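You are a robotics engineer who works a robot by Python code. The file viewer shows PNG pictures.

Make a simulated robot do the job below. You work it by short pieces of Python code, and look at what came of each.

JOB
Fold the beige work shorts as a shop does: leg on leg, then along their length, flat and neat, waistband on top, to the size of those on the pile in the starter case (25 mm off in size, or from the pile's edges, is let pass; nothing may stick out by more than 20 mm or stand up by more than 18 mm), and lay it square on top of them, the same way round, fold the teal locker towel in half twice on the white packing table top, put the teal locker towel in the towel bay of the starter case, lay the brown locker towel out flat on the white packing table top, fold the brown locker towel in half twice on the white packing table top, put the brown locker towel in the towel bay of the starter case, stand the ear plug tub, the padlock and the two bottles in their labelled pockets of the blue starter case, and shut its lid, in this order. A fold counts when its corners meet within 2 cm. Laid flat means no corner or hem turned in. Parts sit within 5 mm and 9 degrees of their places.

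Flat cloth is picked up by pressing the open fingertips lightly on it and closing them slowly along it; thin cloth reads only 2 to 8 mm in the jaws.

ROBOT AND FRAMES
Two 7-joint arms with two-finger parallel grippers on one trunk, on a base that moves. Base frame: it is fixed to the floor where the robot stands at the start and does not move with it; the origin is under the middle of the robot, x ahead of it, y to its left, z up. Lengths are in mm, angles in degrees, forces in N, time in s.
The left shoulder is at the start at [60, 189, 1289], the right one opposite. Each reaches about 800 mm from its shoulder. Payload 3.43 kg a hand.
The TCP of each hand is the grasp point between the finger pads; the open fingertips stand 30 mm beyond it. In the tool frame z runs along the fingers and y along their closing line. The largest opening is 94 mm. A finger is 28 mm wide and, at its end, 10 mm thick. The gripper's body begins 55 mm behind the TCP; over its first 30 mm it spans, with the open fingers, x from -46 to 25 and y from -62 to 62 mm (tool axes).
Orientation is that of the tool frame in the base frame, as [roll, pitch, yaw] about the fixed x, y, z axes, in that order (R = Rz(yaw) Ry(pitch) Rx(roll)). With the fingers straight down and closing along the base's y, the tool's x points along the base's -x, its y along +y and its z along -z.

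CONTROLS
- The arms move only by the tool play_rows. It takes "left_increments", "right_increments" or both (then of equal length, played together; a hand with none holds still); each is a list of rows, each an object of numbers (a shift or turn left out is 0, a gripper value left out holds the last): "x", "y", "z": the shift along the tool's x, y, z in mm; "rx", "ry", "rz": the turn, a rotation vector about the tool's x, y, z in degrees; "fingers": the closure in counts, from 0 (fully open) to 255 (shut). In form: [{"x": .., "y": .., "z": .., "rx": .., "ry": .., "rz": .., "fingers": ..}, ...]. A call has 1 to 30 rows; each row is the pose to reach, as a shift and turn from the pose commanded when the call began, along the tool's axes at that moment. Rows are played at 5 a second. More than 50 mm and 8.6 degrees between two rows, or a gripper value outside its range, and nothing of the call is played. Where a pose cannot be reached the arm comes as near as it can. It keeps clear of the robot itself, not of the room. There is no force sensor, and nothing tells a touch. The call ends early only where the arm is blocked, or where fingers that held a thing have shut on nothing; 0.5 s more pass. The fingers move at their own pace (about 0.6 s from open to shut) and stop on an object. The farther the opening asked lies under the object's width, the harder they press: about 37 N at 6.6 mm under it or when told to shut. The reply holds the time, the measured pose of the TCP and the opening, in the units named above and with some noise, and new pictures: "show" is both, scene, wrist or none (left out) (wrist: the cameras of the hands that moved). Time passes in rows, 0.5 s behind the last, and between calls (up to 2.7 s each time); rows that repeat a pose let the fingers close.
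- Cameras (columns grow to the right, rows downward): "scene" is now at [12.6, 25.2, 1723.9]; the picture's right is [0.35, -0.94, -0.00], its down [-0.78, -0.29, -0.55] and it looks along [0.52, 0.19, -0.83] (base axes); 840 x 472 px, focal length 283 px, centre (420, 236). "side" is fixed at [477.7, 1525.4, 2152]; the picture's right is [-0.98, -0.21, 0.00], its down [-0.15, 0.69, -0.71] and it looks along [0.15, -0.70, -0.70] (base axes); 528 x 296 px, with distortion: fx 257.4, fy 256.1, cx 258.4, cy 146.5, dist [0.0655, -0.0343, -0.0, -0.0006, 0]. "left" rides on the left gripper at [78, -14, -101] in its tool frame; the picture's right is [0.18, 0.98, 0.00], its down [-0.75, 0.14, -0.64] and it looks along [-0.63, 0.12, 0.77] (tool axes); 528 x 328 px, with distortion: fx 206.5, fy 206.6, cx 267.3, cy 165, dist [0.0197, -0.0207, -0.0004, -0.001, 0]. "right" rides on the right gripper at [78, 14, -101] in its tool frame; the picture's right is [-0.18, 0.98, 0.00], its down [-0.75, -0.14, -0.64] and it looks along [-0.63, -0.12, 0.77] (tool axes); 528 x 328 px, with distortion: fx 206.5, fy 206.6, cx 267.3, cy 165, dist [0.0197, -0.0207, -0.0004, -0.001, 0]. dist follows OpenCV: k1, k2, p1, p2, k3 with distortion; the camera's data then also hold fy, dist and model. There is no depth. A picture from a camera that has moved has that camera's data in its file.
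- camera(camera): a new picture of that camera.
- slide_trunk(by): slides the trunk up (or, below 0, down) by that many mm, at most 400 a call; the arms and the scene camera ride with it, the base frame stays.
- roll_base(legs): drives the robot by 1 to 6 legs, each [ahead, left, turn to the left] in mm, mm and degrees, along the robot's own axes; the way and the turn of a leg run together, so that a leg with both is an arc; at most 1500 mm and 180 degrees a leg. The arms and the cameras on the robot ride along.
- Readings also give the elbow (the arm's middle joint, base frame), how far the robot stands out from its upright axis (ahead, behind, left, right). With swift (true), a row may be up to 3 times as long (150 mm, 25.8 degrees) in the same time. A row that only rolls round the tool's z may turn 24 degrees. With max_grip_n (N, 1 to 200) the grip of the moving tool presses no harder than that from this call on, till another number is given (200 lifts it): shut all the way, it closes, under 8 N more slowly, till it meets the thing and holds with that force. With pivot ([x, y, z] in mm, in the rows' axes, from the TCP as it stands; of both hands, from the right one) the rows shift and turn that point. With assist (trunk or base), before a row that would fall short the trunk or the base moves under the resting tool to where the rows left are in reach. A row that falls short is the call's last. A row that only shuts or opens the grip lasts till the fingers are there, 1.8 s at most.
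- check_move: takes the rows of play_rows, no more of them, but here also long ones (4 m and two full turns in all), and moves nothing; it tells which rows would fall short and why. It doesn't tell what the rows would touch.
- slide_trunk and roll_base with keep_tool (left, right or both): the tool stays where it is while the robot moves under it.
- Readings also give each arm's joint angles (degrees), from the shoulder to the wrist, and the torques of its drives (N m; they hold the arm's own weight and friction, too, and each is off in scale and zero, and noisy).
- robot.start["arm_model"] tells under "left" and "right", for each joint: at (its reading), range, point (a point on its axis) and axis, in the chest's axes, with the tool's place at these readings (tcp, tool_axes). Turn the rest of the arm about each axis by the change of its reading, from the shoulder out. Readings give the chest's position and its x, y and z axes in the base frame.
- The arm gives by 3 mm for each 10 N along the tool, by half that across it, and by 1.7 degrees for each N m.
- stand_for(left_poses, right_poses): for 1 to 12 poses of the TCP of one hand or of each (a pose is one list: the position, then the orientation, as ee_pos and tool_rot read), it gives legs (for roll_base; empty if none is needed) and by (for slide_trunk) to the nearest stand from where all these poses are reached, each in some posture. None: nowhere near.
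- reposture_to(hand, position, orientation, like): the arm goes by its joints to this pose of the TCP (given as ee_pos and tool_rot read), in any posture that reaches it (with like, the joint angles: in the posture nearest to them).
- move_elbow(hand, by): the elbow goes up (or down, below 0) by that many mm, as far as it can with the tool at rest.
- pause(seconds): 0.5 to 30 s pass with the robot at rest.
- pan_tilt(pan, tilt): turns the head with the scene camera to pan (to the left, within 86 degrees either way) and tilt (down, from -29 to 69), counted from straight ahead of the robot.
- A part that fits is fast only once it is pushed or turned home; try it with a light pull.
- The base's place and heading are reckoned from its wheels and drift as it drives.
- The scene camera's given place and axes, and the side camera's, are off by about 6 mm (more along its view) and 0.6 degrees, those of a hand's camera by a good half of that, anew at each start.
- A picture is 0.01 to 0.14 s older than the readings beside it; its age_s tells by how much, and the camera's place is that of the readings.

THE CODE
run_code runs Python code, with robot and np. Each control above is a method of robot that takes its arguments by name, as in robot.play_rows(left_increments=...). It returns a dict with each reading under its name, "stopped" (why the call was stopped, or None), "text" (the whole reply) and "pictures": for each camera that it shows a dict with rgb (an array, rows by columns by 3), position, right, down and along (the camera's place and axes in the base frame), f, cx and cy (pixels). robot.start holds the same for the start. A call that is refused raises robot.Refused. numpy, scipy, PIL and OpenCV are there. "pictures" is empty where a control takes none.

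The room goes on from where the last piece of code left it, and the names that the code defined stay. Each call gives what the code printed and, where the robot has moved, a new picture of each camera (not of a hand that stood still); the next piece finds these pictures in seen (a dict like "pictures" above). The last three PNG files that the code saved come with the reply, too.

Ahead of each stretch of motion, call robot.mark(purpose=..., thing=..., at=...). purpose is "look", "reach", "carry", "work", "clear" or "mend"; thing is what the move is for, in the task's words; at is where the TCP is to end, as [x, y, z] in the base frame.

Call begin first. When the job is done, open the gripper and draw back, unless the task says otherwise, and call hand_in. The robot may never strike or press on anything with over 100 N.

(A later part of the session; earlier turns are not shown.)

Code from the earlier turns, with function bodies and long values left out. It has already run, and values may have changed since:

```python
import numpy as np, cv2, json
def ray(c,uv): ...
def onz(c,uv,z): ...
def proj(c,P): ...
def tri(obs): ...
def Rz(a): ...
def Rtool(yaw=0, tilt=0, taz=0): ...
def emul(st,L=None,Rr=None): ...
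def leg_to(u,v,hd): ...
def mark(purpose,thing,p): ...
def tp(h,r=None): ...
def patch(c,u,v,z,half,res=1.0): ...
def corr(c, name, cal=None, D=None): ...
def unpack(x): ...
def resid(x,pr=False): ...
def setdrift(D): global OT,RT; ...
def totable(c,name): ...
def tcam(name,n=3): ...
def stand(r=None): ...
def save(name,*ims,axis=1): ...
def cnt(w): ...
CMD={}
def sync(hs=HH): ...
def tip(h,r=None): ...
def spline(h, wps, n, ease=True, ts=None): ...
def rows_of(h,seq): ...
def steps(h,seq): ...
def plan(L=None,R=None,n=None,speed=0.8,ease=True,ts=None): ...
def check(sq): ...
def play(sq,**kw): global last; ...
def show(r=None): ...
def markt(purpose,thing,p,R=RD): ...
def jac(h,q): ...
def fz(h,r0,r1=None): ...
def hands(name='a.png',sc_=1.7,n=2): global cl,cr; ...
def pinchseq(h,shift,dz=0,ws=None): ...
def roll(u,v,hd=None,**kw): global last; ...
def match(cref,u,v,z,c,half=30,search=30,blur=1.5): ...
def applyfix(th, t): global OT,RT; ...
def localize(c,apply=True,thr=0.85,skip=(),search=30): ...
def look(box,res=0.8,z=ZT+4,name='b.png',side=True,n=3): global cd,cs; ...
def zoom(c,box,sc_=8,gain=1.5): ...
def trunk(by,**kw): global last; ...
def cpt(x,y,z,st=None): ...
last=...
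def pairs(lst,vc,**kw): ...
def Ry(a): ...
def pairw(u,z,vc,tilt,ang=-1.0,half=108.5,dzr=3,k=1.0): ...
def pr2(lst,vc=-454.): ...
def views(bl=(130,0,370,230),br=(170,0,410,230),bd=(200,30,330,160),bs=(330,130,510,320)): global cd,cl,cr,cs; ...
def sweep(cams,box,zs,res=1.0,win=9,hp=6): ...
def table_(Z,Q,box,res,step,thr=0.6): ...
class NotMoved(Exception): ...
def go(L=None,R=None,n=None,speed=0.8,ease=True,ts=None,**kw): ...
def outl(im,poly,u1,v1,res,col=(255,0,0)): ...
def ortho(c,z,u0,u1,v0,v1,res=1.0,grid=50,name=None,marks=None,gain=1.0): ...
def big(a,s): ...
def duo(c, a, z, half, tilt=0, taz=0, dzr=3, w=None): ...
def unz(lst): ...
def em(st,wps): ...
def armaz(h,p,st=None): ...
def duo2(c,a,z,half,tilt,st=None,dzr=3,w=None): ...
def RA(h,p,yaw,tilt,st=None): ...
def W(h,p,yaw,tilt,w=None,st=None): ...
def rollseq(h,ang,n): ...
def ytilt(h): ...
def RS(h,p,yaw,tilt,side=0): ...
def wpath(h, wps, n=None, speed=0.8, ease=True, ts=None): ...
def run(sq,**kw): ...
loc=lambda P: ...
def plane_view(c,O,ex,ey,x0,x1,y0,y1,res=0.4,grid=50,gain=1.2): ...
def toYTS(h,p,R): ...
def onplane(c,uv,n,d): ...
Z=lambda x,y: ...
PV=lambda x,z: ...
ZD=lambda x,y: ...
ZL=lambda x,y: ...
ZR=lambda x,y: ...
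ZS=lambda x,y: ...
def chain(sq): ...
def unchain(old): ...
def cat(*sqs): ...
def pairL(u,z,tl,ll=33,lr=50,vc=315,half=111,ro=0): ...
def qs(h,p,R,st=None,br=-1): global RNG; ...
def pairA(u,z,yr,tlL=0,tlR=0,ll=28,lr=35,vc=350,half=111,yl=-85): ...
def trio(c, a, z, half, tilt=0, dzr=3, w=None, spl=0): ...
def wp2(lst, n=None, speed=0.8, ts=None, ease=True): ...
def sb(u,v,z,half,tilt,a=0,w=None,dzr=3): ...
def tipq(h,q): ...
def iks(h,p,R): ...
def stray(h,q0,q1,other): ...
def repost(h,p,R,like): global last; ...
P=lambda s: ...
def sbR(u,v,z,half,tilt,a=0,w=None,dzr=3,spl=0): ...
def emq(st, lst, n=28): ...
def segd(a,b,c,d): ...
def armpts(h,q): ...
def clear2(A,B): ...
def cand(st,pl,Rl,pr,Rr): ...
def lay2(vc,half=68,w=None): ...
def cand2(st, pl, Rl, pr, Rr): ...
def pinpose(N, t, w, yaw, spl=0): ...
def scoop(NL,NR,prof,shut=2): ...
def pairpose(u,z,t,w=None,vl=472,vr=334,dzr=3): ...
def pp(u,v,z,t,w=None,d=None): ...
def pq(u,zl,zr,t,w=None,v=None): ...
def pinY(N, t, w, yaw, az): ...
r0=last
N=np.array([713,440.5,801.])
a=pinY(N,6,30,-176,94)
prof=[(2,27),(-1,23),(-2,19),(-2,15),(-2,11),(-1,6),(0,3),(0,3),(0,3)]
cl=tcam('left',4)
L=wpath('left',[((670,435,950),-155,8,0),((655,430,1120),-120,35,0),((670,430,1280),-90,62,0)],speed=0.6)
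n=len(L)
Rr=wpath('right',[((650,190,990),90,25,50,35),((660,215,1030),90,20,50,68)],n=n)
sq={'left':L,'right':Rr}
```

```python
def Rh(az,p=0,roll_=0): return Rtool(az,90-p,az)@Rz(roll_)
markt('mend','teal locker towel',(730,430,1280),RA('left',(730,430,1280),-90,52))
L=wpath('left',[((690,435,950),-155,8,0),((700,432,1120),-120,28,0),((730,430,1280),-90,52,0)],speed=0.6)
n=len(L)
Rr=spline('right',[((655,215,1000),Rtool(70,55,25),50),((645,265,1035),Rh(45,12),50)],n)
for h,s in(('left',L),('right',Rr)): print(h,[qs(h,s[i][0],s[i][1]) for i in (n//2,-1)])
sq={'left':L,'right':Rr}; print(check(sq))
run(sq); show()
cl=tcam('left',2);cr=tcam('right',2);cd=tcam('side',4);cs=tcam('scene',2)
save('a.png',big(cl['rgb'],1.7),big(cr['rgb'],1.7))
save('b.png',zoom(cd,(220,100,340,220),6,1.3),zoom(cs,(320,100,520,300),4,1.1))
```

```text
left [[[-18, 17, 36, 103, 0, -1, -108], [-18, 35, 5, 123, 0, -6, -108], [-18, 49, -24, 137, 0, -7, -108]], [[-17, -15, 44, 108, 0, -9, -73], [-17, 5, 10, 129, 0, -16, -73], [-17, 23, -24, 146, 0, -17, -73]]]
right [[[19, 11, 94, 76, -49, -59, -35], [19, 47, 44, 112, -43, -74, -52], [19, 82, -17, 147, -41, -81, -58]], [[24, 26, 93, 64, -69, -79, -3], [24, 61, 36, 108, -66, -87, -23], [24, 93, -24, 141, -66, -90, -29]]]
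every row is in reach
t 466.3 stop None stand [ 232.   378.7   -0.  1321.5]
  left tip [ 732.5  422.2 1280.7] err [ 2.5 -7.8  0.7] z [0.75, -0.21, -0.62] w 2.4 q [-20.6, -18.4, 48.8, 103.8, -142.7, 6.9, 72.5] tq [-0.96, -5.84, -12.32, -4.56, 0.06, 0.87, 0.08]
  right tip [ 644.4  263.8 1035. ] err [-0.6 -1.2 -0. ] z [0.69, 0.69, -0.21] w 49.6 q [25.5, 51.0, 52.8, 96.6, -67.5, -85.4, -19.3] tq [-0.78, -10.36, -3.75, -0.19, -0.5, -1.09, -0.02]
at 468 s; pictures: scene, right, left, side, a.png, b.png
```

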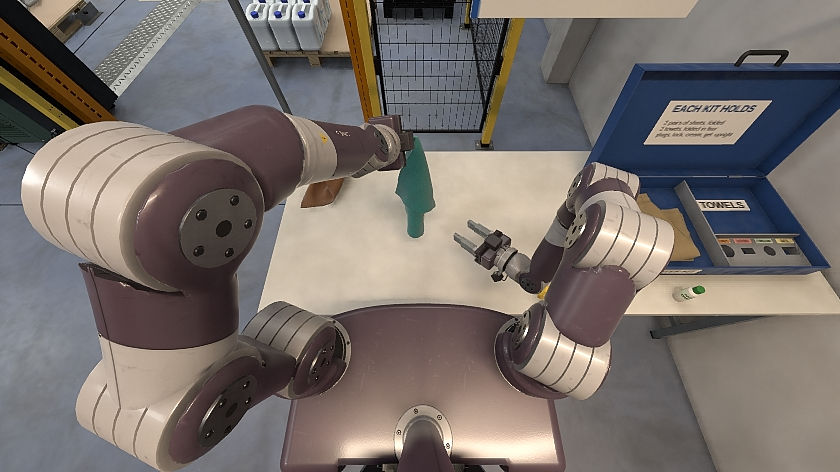

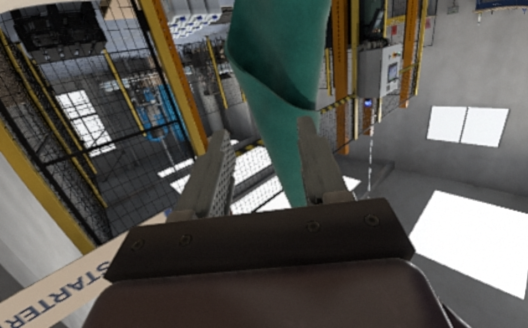

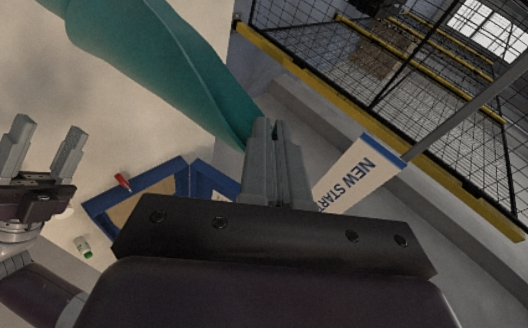

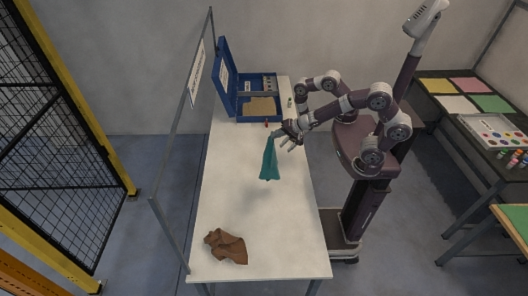

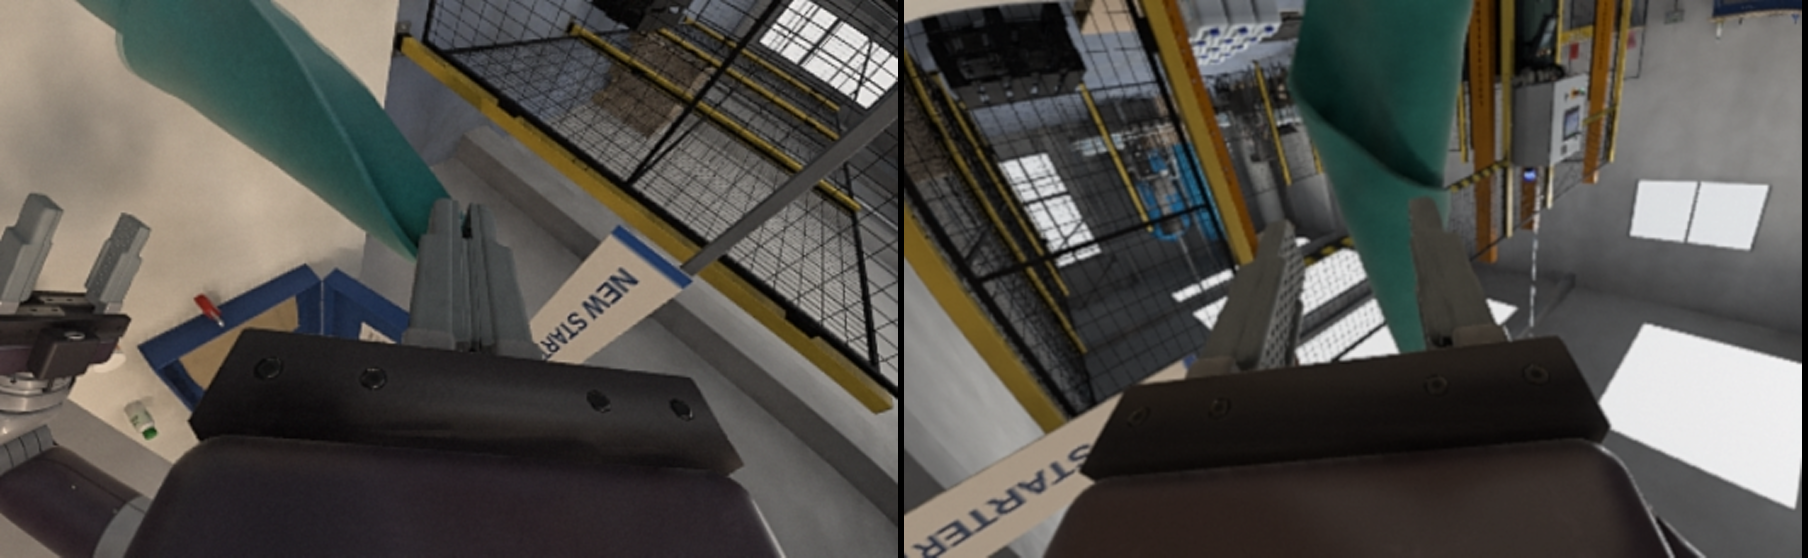

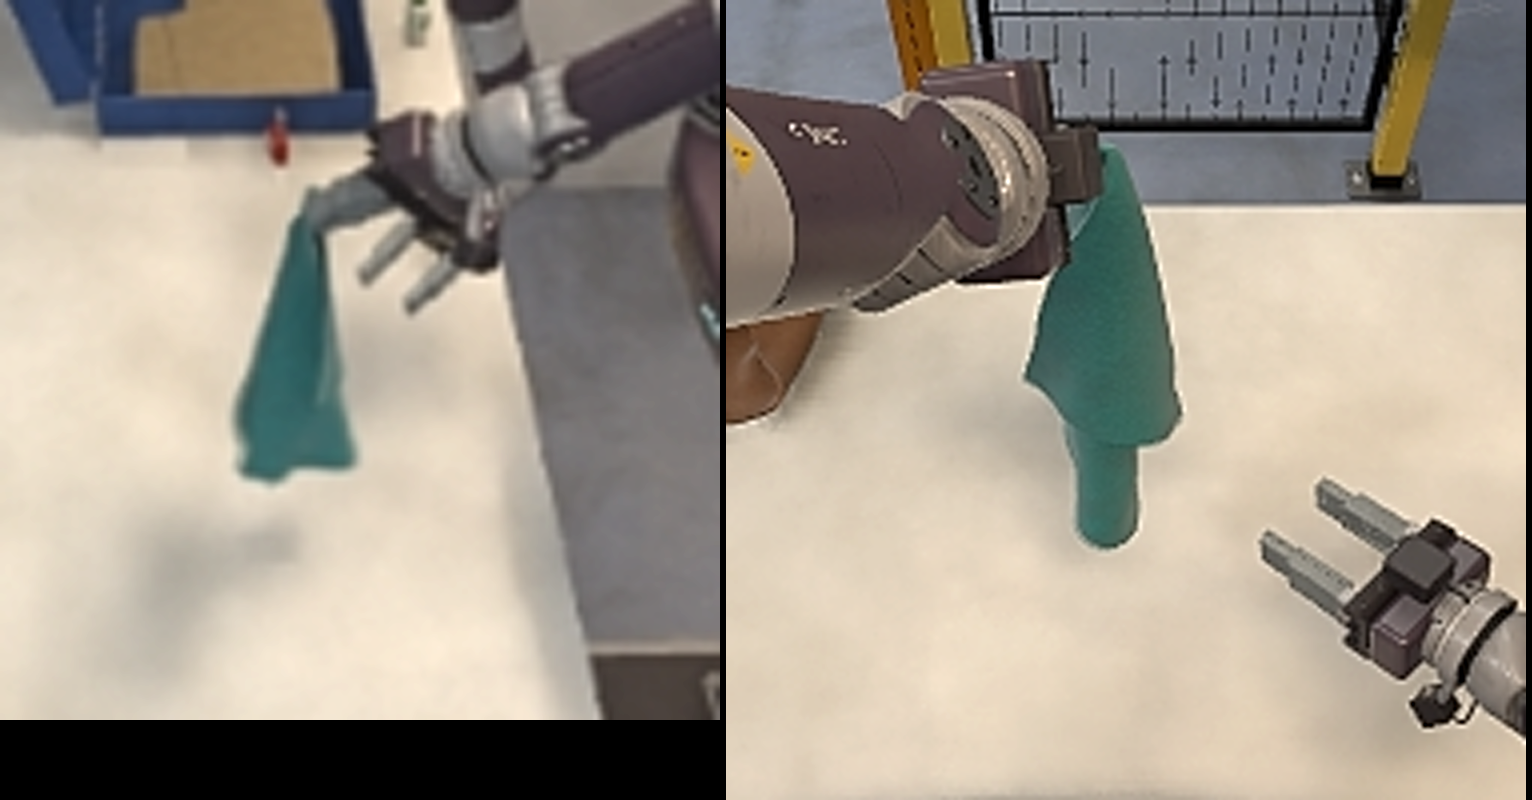

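```python
P,e=tri([(cs,np.array([395.3,193.8])),(cd,np.array([279.2,177.])),(cr,np.array([315.3,110.6]))]); print(P,e)
sync(['left']); print(ytilt('left'))
L=wpath('left',[((725,428,1280),-60,42,0,8),((715,430,1280),25,33,0,0)],n=20)
print(steps('left',L),qs('left',L[-1][0],L[-1][1],br=1))
run({'left':L}); last=robot.pause(seconds=1.0); show()
def air(bd=(220,100,340,220),bs=(320,100,520,300)):
    global cl,cr,cd,cs
    cl=tcam('left',2);cr=tcam('right',2);cd=tcam('side',4);cs=tcam('scene',2)
    save('a.png',big(cl['rgb'],1.7),big(cr['rgb'],1.7))
    save('b.png',zoom(cd,bd,6,1.3),zoom(cs,bs,4,1.1))
air()
```

```text
[ 717.9  466.4 1064.4] [array([-4.4,  6. ]), array([-6.4, -6.8]), array([ 16.9, -10.2])]
(np.float64(-89.09065482471335), np.float64(51.30539114229423), np.float64(2.234662906960497))
0.8593457761525529 [[-18, -15, 47, 90, 0, 25, 43], [-18, 5, 10, 115, 0, 17, 43], [-18, 23, -25, 133, 0, 16, 43]]
t 476.5 stop None stand [ 232.   378.7   -0.  1321.6]
  left tip [ 715.3  430.4 1281. ] err [0.3 0.4 1. ] z [0.52, -0.17, -0.84] w 2.4 q [-18.3, 12.3, -5.4, 124.1, -0.7, 15.9, 44.0] tq [-0.58, -8.08, -9.27, -4.32, 0.09, -0.64, 0.2]
  right tip [ 644.4  264.2 1035.1] err [-0.6 -0.8  0.1] z [0.69, 0.69, -0.21] w 49.6 q [25.4, 51.0, 52.9, 96.7, -67.5, -85.5, -19.5] tq [-1.27, -10.47, -3.25, -0.4, -0.5, -1.09, 0.05]
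at 478 s; pictures: scene, left, side, a.png, b.png
```

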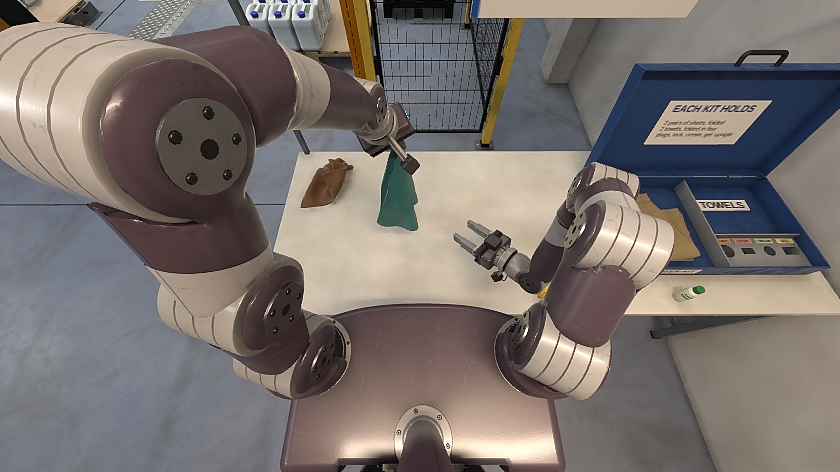

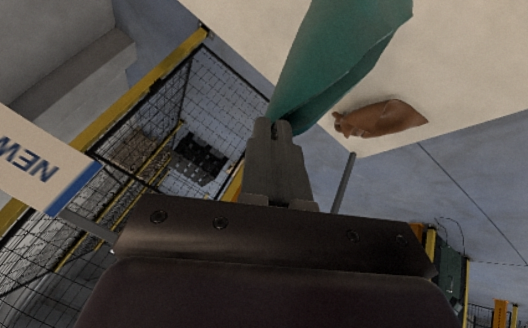

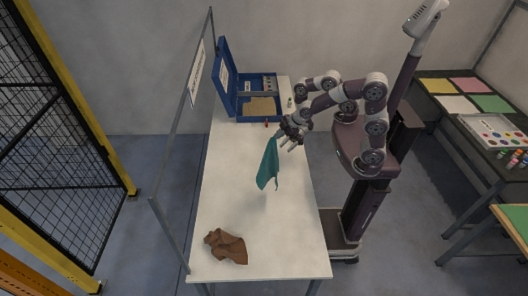

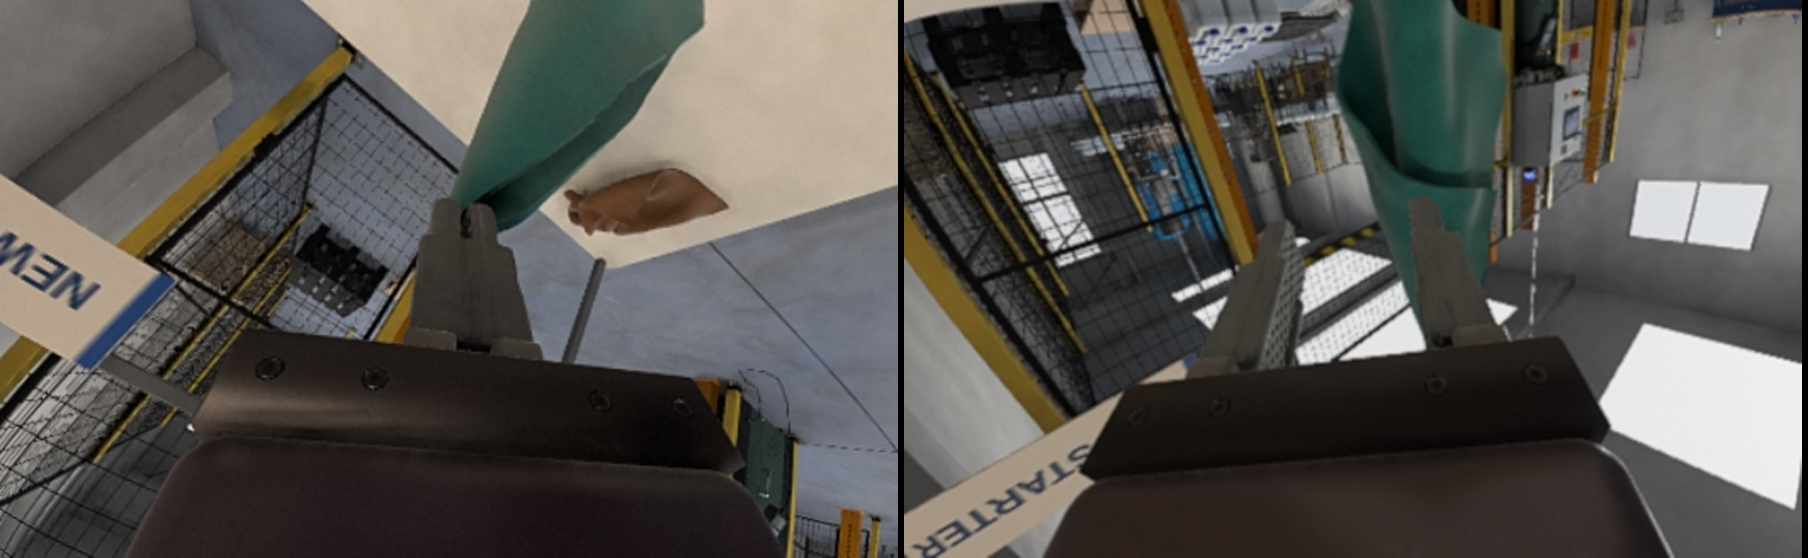

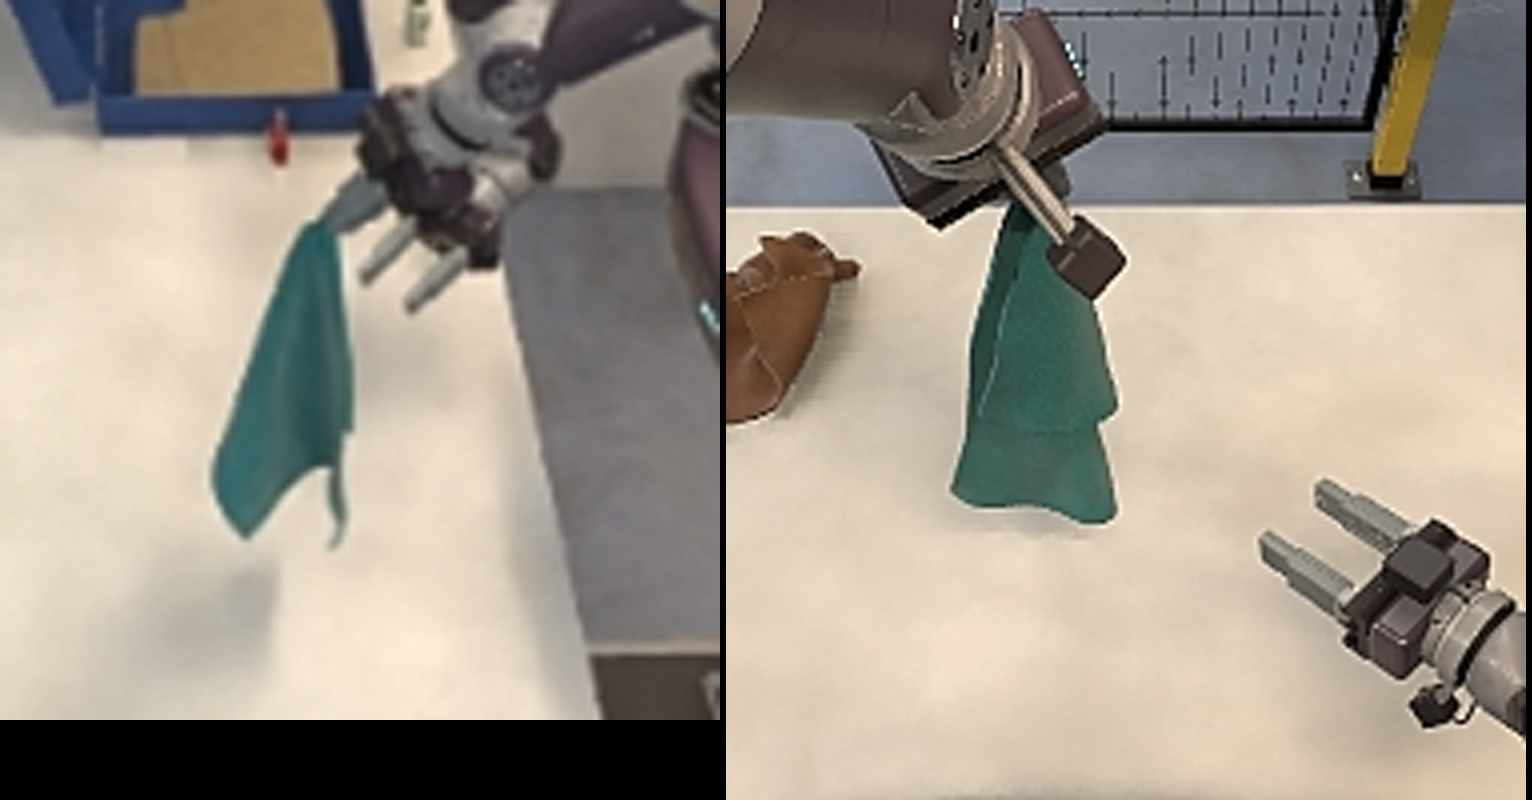

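```python
for zc in (1321,1400):
  for u in (620,660,700):
    for t in (0,8,15):
        st=np.array([232,378.7,0,zc]); p=(u,430,1275)
        print(zc,u,t,qs('left',p,RA('left',p,60,t),st,br=1))
print(last['trunk travel left (down, up)'])
```

```text
1321 620 0 None
1321 620 8 [[-23, -12, 39, 91, 0, 54, 83], [-23, 5, 6, 112, 0, 48, 83], [-23, 20, -23, 127, 0, 48, 83]]
1321 620 15 [[-23, -15, 36, 100, 0, 44, 83], [-23, 3, 4, 120, 0, 39, 83], [-23, 17, -25, 134, 0, 38, 83]]
1321 660 0 None
1321 660 8 [[-20, 0, 30, 88, 0, 54, 80], [-20, 14, 1, 106, 0, 50, 80], [-20, 26, -22, 118, 0, 50, 80]]
1321 660 15 [[-20, -15, 49, 82, 0, 49, 80], [-20, 5, 10, 109, 0, 41, 80], [-20, 23, -25, 126, 0, 40, 80]]
1321 700 0 None
1321 700 8 [[-19, 14, 14, 89, 0, 55, 79], [-19, 23, -4, 100, 0, 53, 79], [-19, 32, -21, 108, 0, 53, 79]]
1321 700 15 [[-19, -9, 52, 69, 0, 53, 79], [-19, 11, 11, 99, 0, 44, 79], [-19, 29, -24, 117, 0, 43, 79]]
1400 620 0 [[-23, -9, 58, 76, 0, 55, 83], [-23, 11, 19, 104, 0, 45, 83], [-23, 32, -21, 126, 0, 43, 83]]
1400 620 8 [[-23, -15, 58, 86, 0, 44, 83], [-23, 8, 16, 114, 0, 33, 83], [-23, 29, -23, 135, 0, 31, 83]]
1400 620 15 [[-23, -15, 50, 99, 0, 31, 83], [-23, 5, 16, 121, 0, 23, 83], [-23, 26, -24, 142, 0, 21, 83]]
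1400 660 0 [[-20, 5, 42, 78, 0, 54, 80], [-20, 23, 7, 102, 0, 48, 80], [-20, 38, -22, 117, 0, 47, 80]]
1400 660 8 [[-20, -15, 72, 63, 0, 52, 80], [-20, 11, 21, 102, 0, 37, 80], [-20, 35, -25, 127, 0, 35, 80]]
1400 660 15 [[-20, -15, 62, 81, 0, 38, 80], [-20, 8, 20, 110, 0, 27, 80], [-20, 32, -25, 134, 0, 24, 80]]
1400 700 0 [[-19, 20, 25, 80, 0, 55, 79], [-19, 32, 1, 95, 0, 52, 79], [-19, 44, -22, 107, 0, 51, 79]]
1400 700 8 [[-19, -3, 64, 58, 0, 53, 79], [-19, 20, 15, 96, 0, 41, 79], [-19, 41, -26, 118, 0, 39, 79]]
1400 700 15 [[-19, -15, 78, 54, 0, 48, 79], [-19, 11, 25, 98, 0, 31, 79], [-19, 35, -21, 123, 0, 28, 79]]
[-893.0, 97.0]
at 478 s; pictures: none, as the robot has not moved
```

```python
trunk(80,keep_tool='both'); print(stand())
L=wpath('left',[((665,430,1278),25,3,0,0)],speed=0.6)
run({'left':L}); last=robot.pause(seconds=1.0); show(); air(bs=(300,120,500,320))
```

```text
[ 232.   378.7   -0.  1395.5]
t 483.7 stop None stand [ 232.   378.7   -0.  1395.4]
  left tip [ 665.   428.7 1278.8] err [ 0.  -1.3  0.8] z [0.05, -0.02, -1.0] w 2.4 q [-20.6, 27.1, -6.5, 112.4, 0.4, 43.8, 45.9] tq [-0.66, -10.72, -9.73, -3.69, 0.02, 0.01, 0.11]
  right tip [ 644.2  263.9 1034.8] err [0.4 0.2 0. ] z [0.69, 0.69, -0.21] w 49.6 q [25.5, 67.2, 51.8, 81.6, -67.6, -85.5, -19.5] tq [-0.58, -10.75, -2.68, -0.5, -0.4, -1.09, 0.05]
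at 485 s; pictures: scene, left, side, a.png, b.png
```

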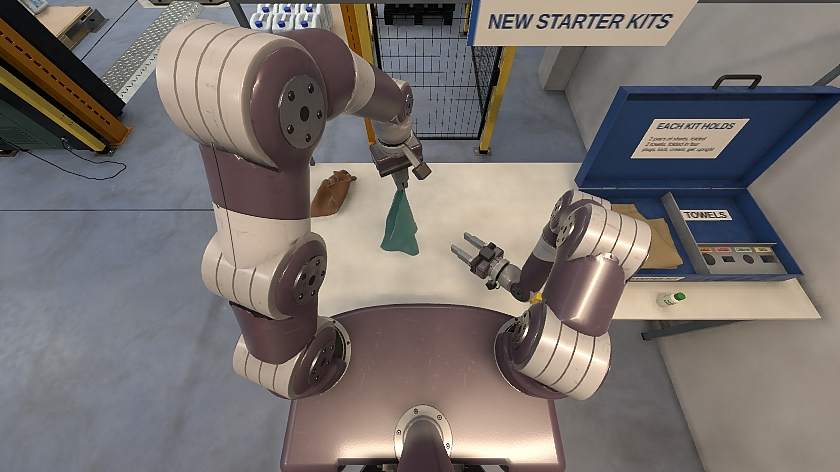

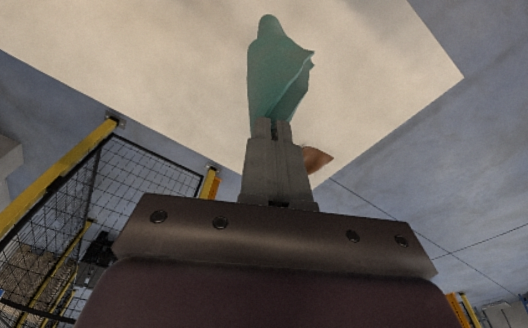

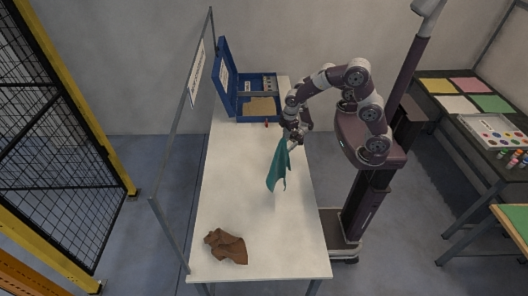

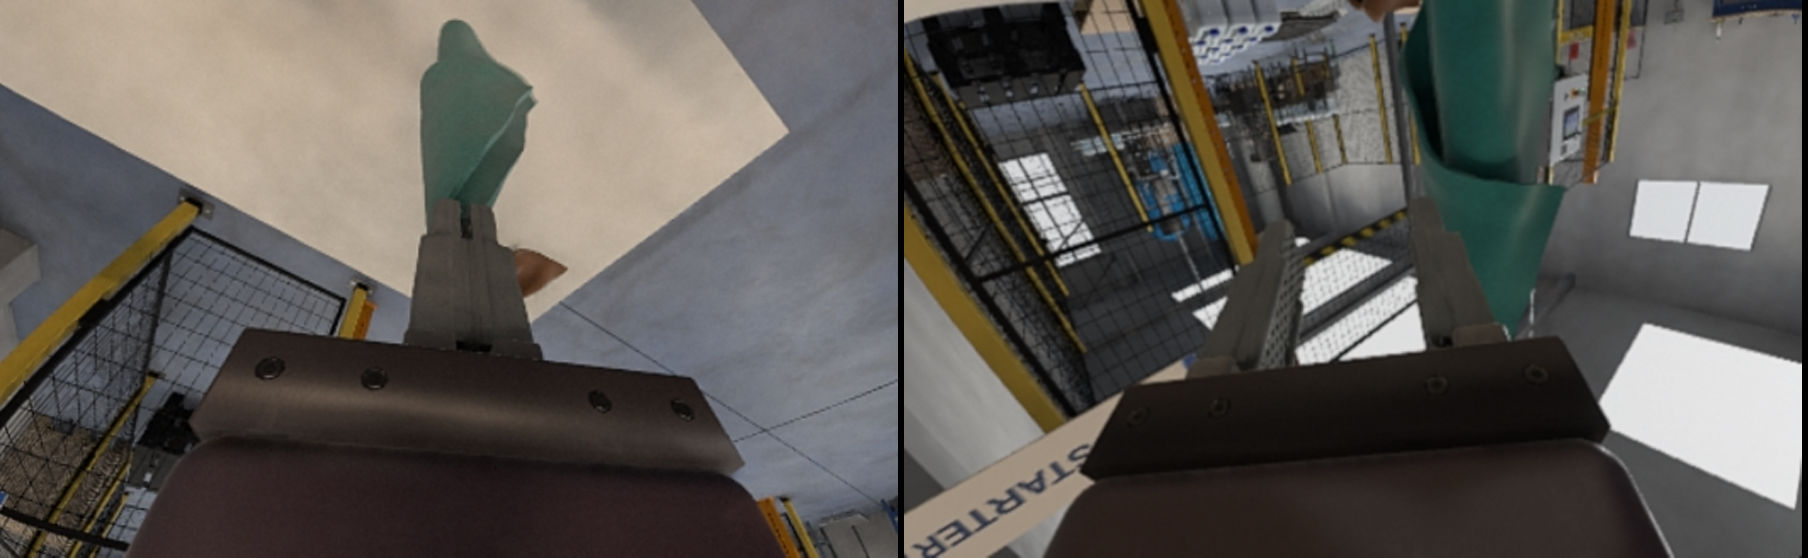

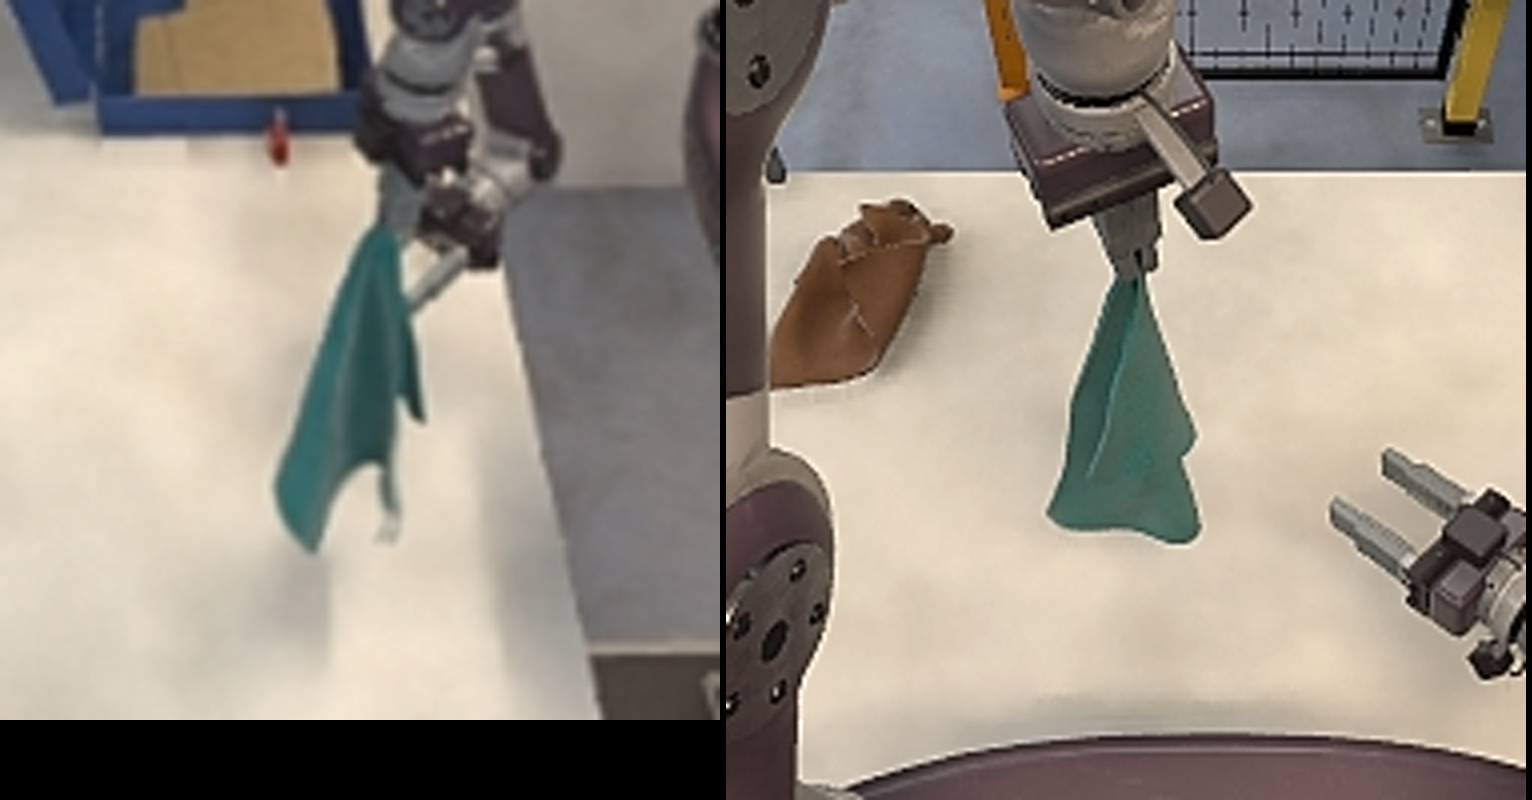

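```python
P,e=tri([(cs,np.array([390.5,239.5])),(cd,np.array([290.3,170.])),(cl,np.array([313.5,51.8])),(cr,np.array([387.6,109.4]))]); print(P,e)
L=wpath('left',[((690,420,1278),135,4,0,0)],n=17); print(steps('left',L),qs('left',L[-1][0],L[-1][1],br=1))
run({'left':L}); last=robot.pause(seconds=1.0); show(); air(bs=(320,120,520,320))
```

```text
[ 627.   470.5 1072.8] [array([-0.6, -1.3]), array([-0.8, -0.4]), array([-2.4, -0.9]), array([ 8.7, -2.3])]
0.9586276297849563 [[-20, 5, 47, 69, 0, 54, 155], [-20, 23, 10, 96, 0, 47, 155], [-20, 41, -24, 114, 0, 46, 155]]
t 491.8 stop None stand [ 232.   378.7   -0.  1395.4]
  left tip [ 690.1  419.1 1278.5] err [ 0.1 -0.9  0.5] z [0.06, -0.03, -1.0] w 2.4 q [-20.6, 29.6, -4.6, 105.5, 0.3, 45.4, 155.7] tq [-0.6, -11.47, -10.56, -3.58, 0.09, -0.05, 0.18]
  right tip [ 644.2  263.9 1034.8] err [0.4 0.2 0. ] z [0.69, 0.69, -0.21] w 49.6 q [25.5, 67.2, 51.8, 81.6, -67.6, -85.5, -19.5] tq [-0.62, -11.13, -2.86, -0.14, -0.44, -1.12, 0.1]
at 493 s; pictures: scene, left, side, a.png, b.png
```

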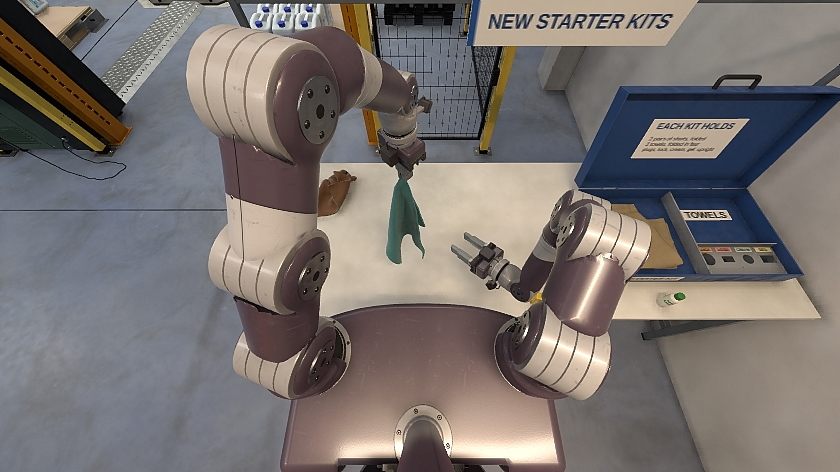

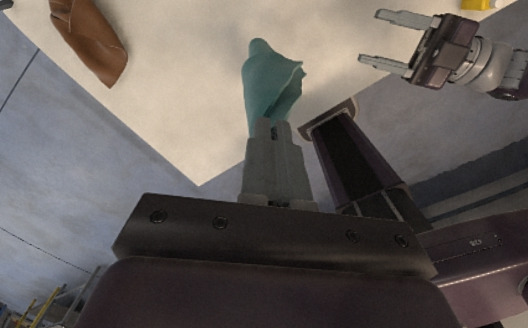

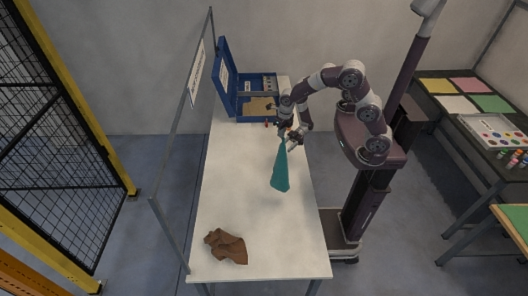

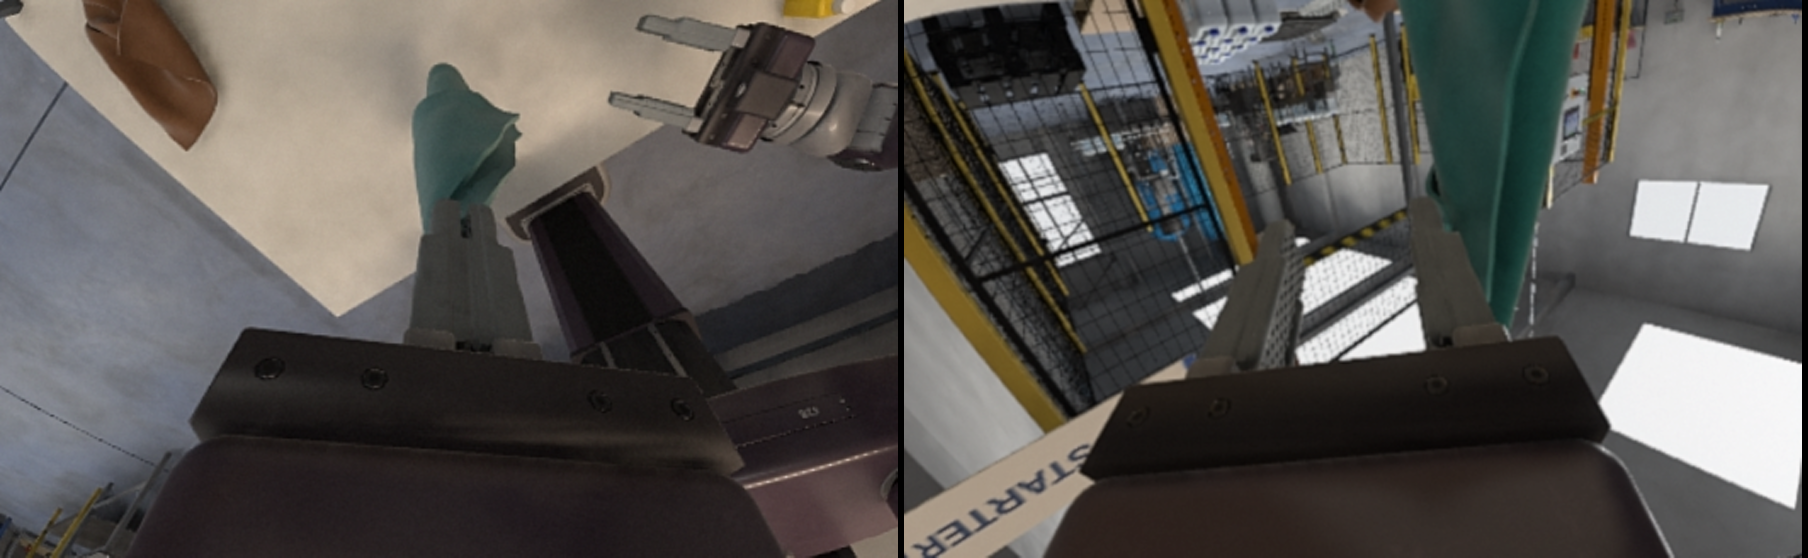

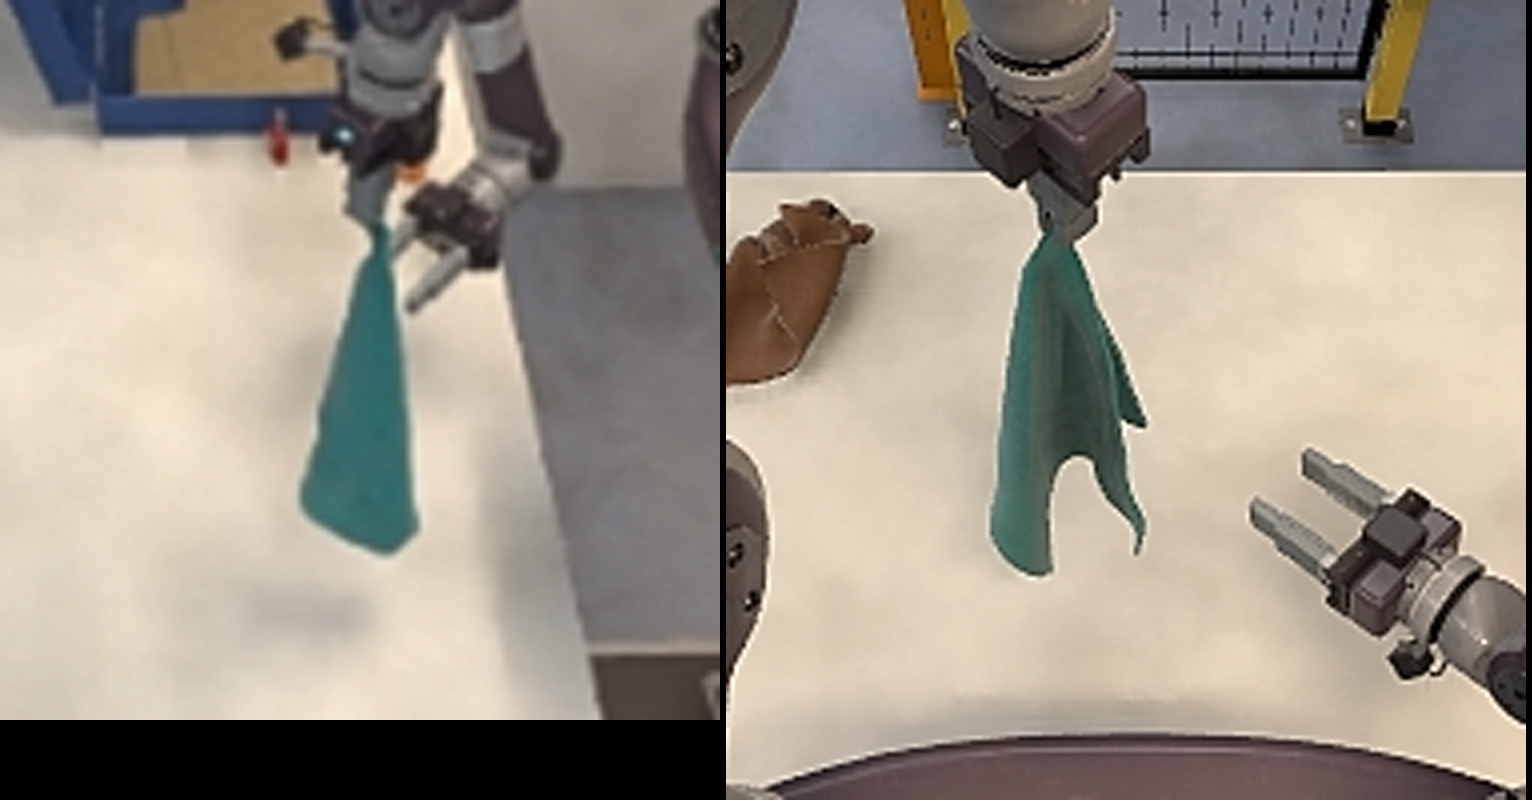

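```python
P,e=tri([(cs,np.array([425,226.8])),(cl,np.array([304.7,66.5]))]); print(P,e,onz(cs,np.array([425,226.8]),1072),onz(cl,np.array([304.7,66.5]),1072), proj(cr,P))
cl=tcam('left',4);cs=tcam('scene',6);cr=tcam('right',4)
save('a.png',ortho(cl,1072,610,770,320,480,0.25,20,gain=1.5),ortho(cs,1072,610,770,320,480,0.25,20,gain=1.3),zoom(cr,(280,50,400,170),5,2))
```

```text
[ 661.8  367.9 1079.5] [array([-0.4,  0. ]), array([ 0.6, -0.4])] [ 666.   366.7 1072. ] [ 659.8  368.7 1072. ] [328.  136.8]
at 493 s; pictures: a.png
```

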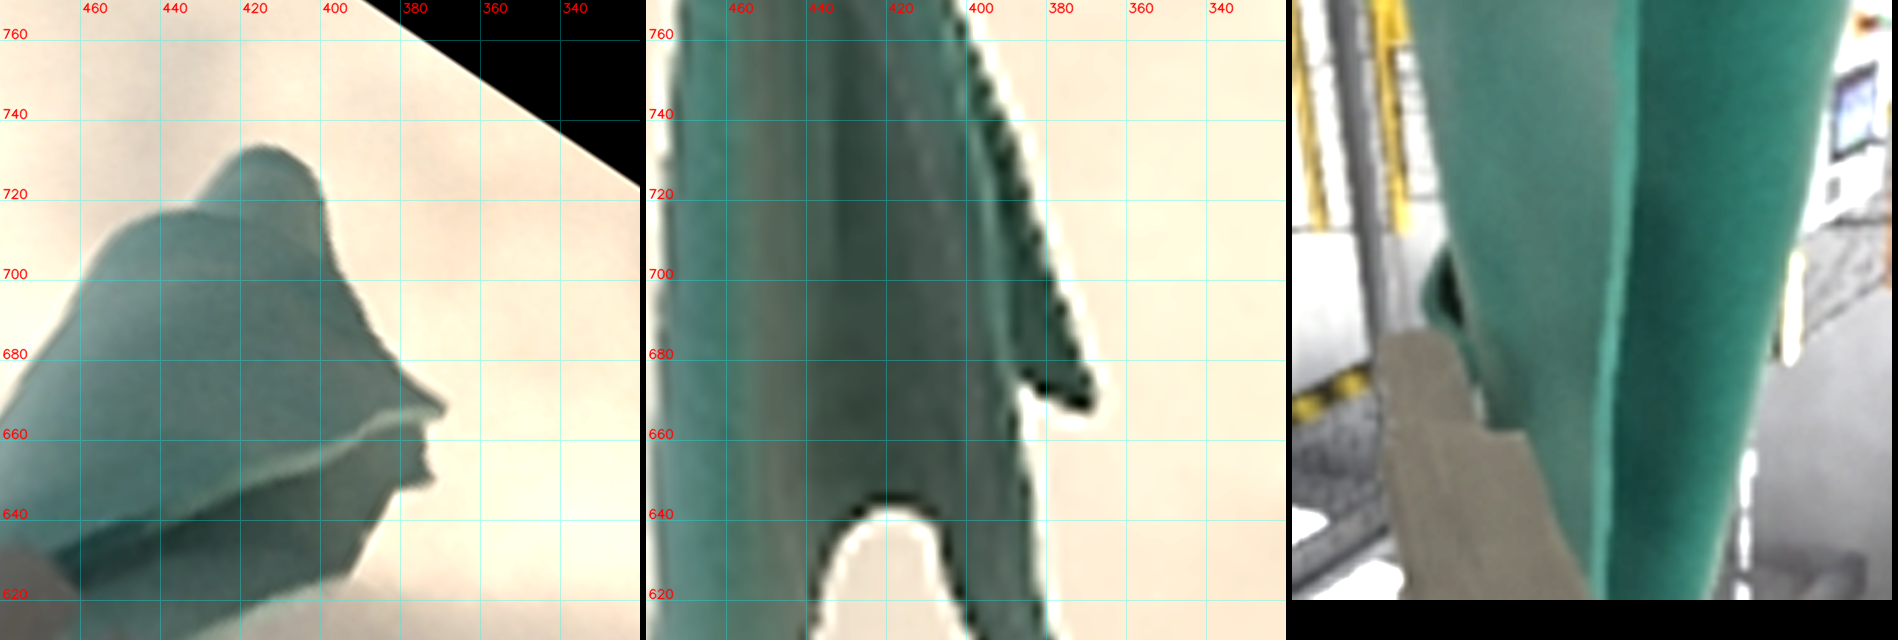

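```python
Rg=Rh(47,13); d_=Rg[:,2]; T=np.array([679,383,1081.])
markt('mend','teal locker towel',T,Rg)
go(None,[(T-48*d_,Rg,34)],speed=0.5); show()
cr=tcam('right',4);cl=tcam('left',3);cs=tcam('scene',4)
save('a.png',zoom(cr,(190,40,350,200),5,2),ortho(cl,1075,610,770,300,460,0.25,20,gain=1.5))
save('b.png',ortho(cs,1075,610,770,300,460,0.25,20,gain=1.3))
```

```text
t 494.5 stop None stand [ 232.   378.7   -0.  1395.4]
  left tip [ 690.4  419.5 1278.4] err [ 0.4 -0.5  0.4] z [0.06, -0.03, -1.0] w 2.4 q [-20.6, 29.6, -4.6, 105.5, 0.4, 45.4, 155.7] tq [-0.47, -11.8, -10.56, -3.97, 0.04, -0.08, 0.12]
  right tip [ 647.   350.  1092.3] err [-0.1  1.2  0.5] z [0.66, 0.71, -0.22] w 35.7 q [2.7, 53.2, 54.8, 94.5, -48.2, -91.9, -17.1] tq [-0.34, -9.78, -4.05, -0.63, -0.47, -1.21, -0.02]
at 495 s; pictures: scene, right, side, a.png, b.png
```

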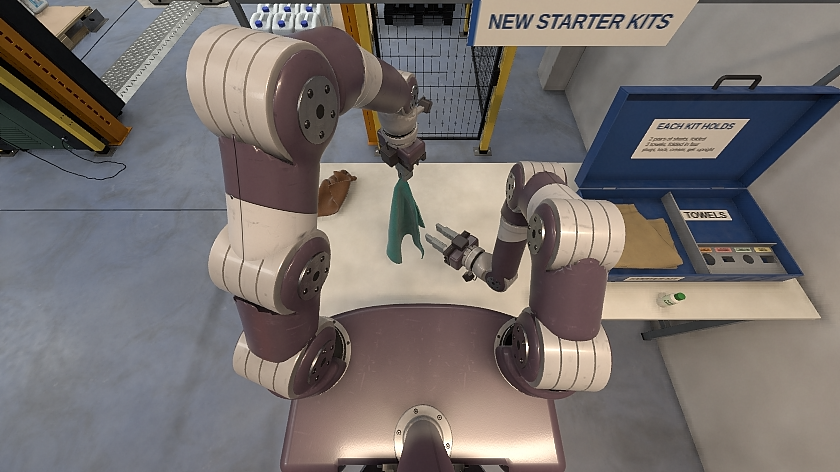

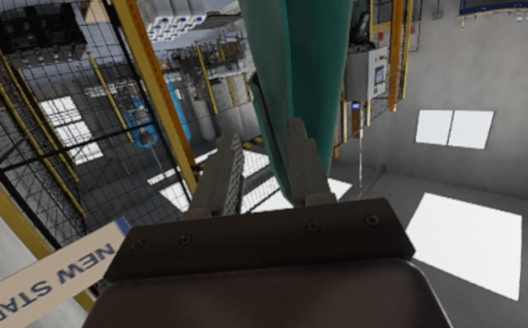

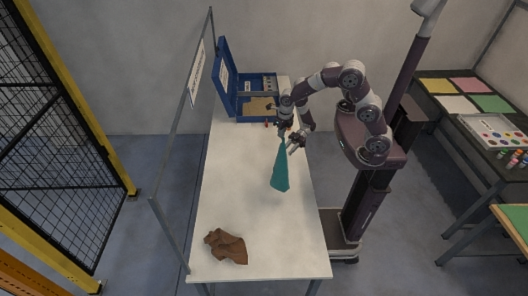

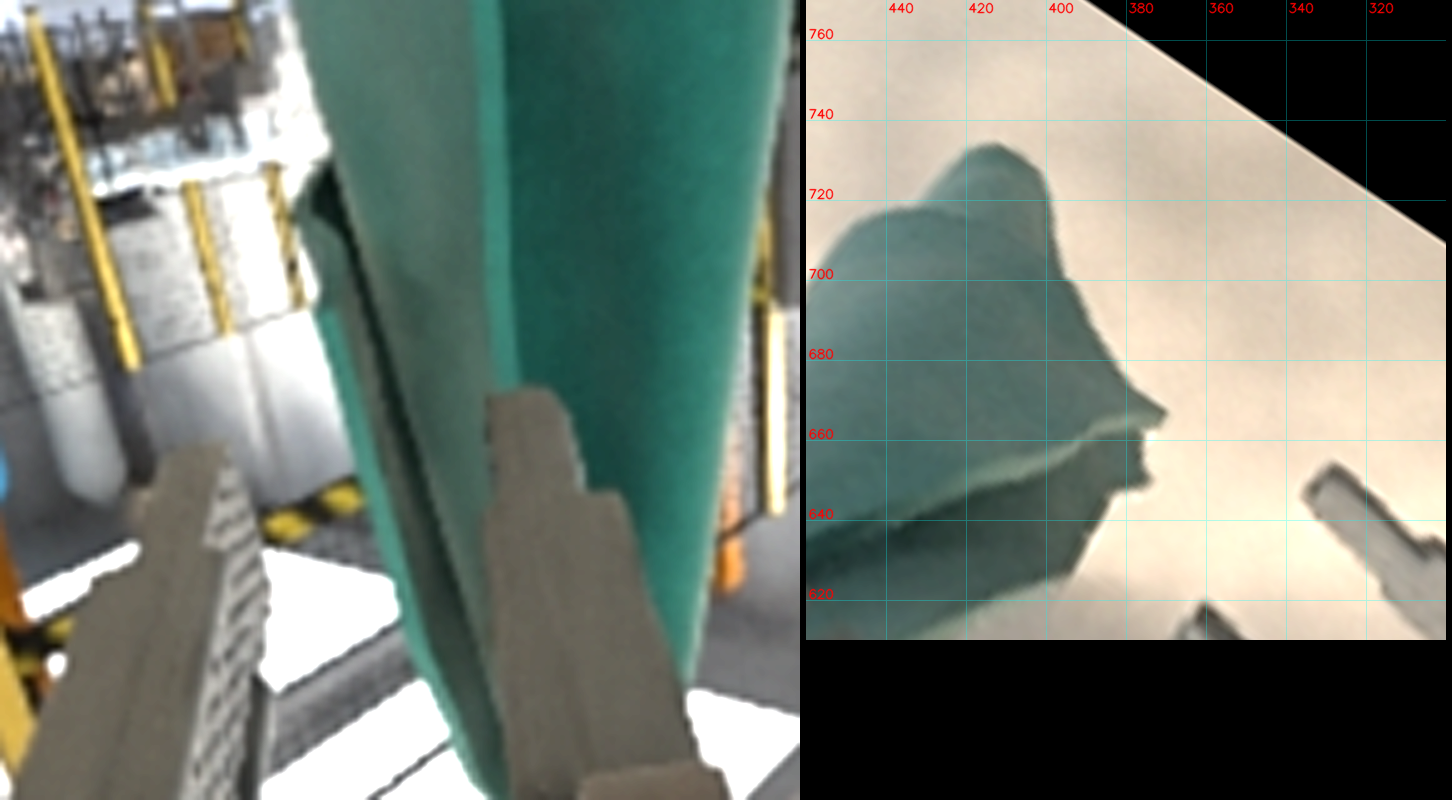

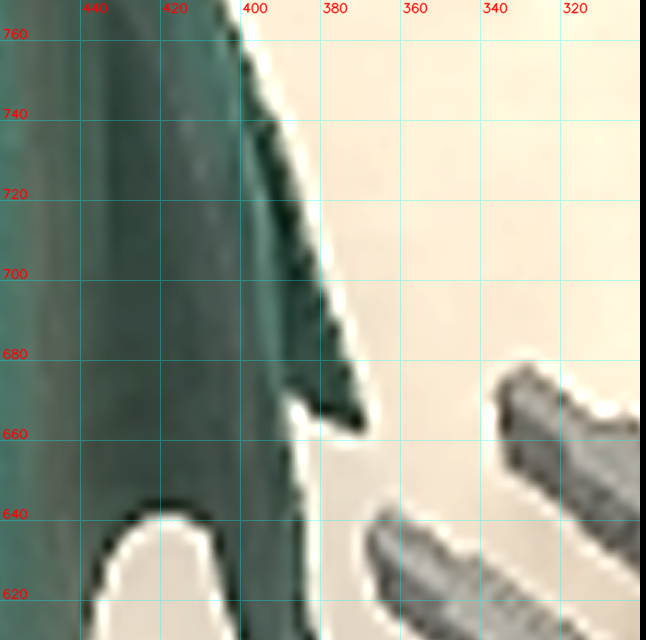

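```python
uvs=proj(cs,[662.5,367.5,1075]); uvl=proj(cl,[666.5,370,1075])
P,e=tri([(cs,uvs),(cl,uvl),(cr,np.array([254,102.]))]); print(P,e)
pt,Rt=CMD['right']; loc=Rt.T@(P-tip('right')); print('tool frame',loc)
# put the corner on the ray of the right camera
r_=ray(cr,np.array([254,102.])); Pc=cr['position']+r_*((P-cr['position'])@r_); loc=Rt.T@(Pc-tip('right')); print(Pc,loc)
```

```text
[ 666.7  366.9 1071.5] [array([ 0.2, -0.7]), array([ 1.4, -1.9]), array([ 5.2, -2.1])]
tool frame [14.4 -2.9 29.8]
[ 669.5  363.4 1072.3] [13.8 -7.3 28.9]
at 495 s; pictures: none, as the robot has not moved
```

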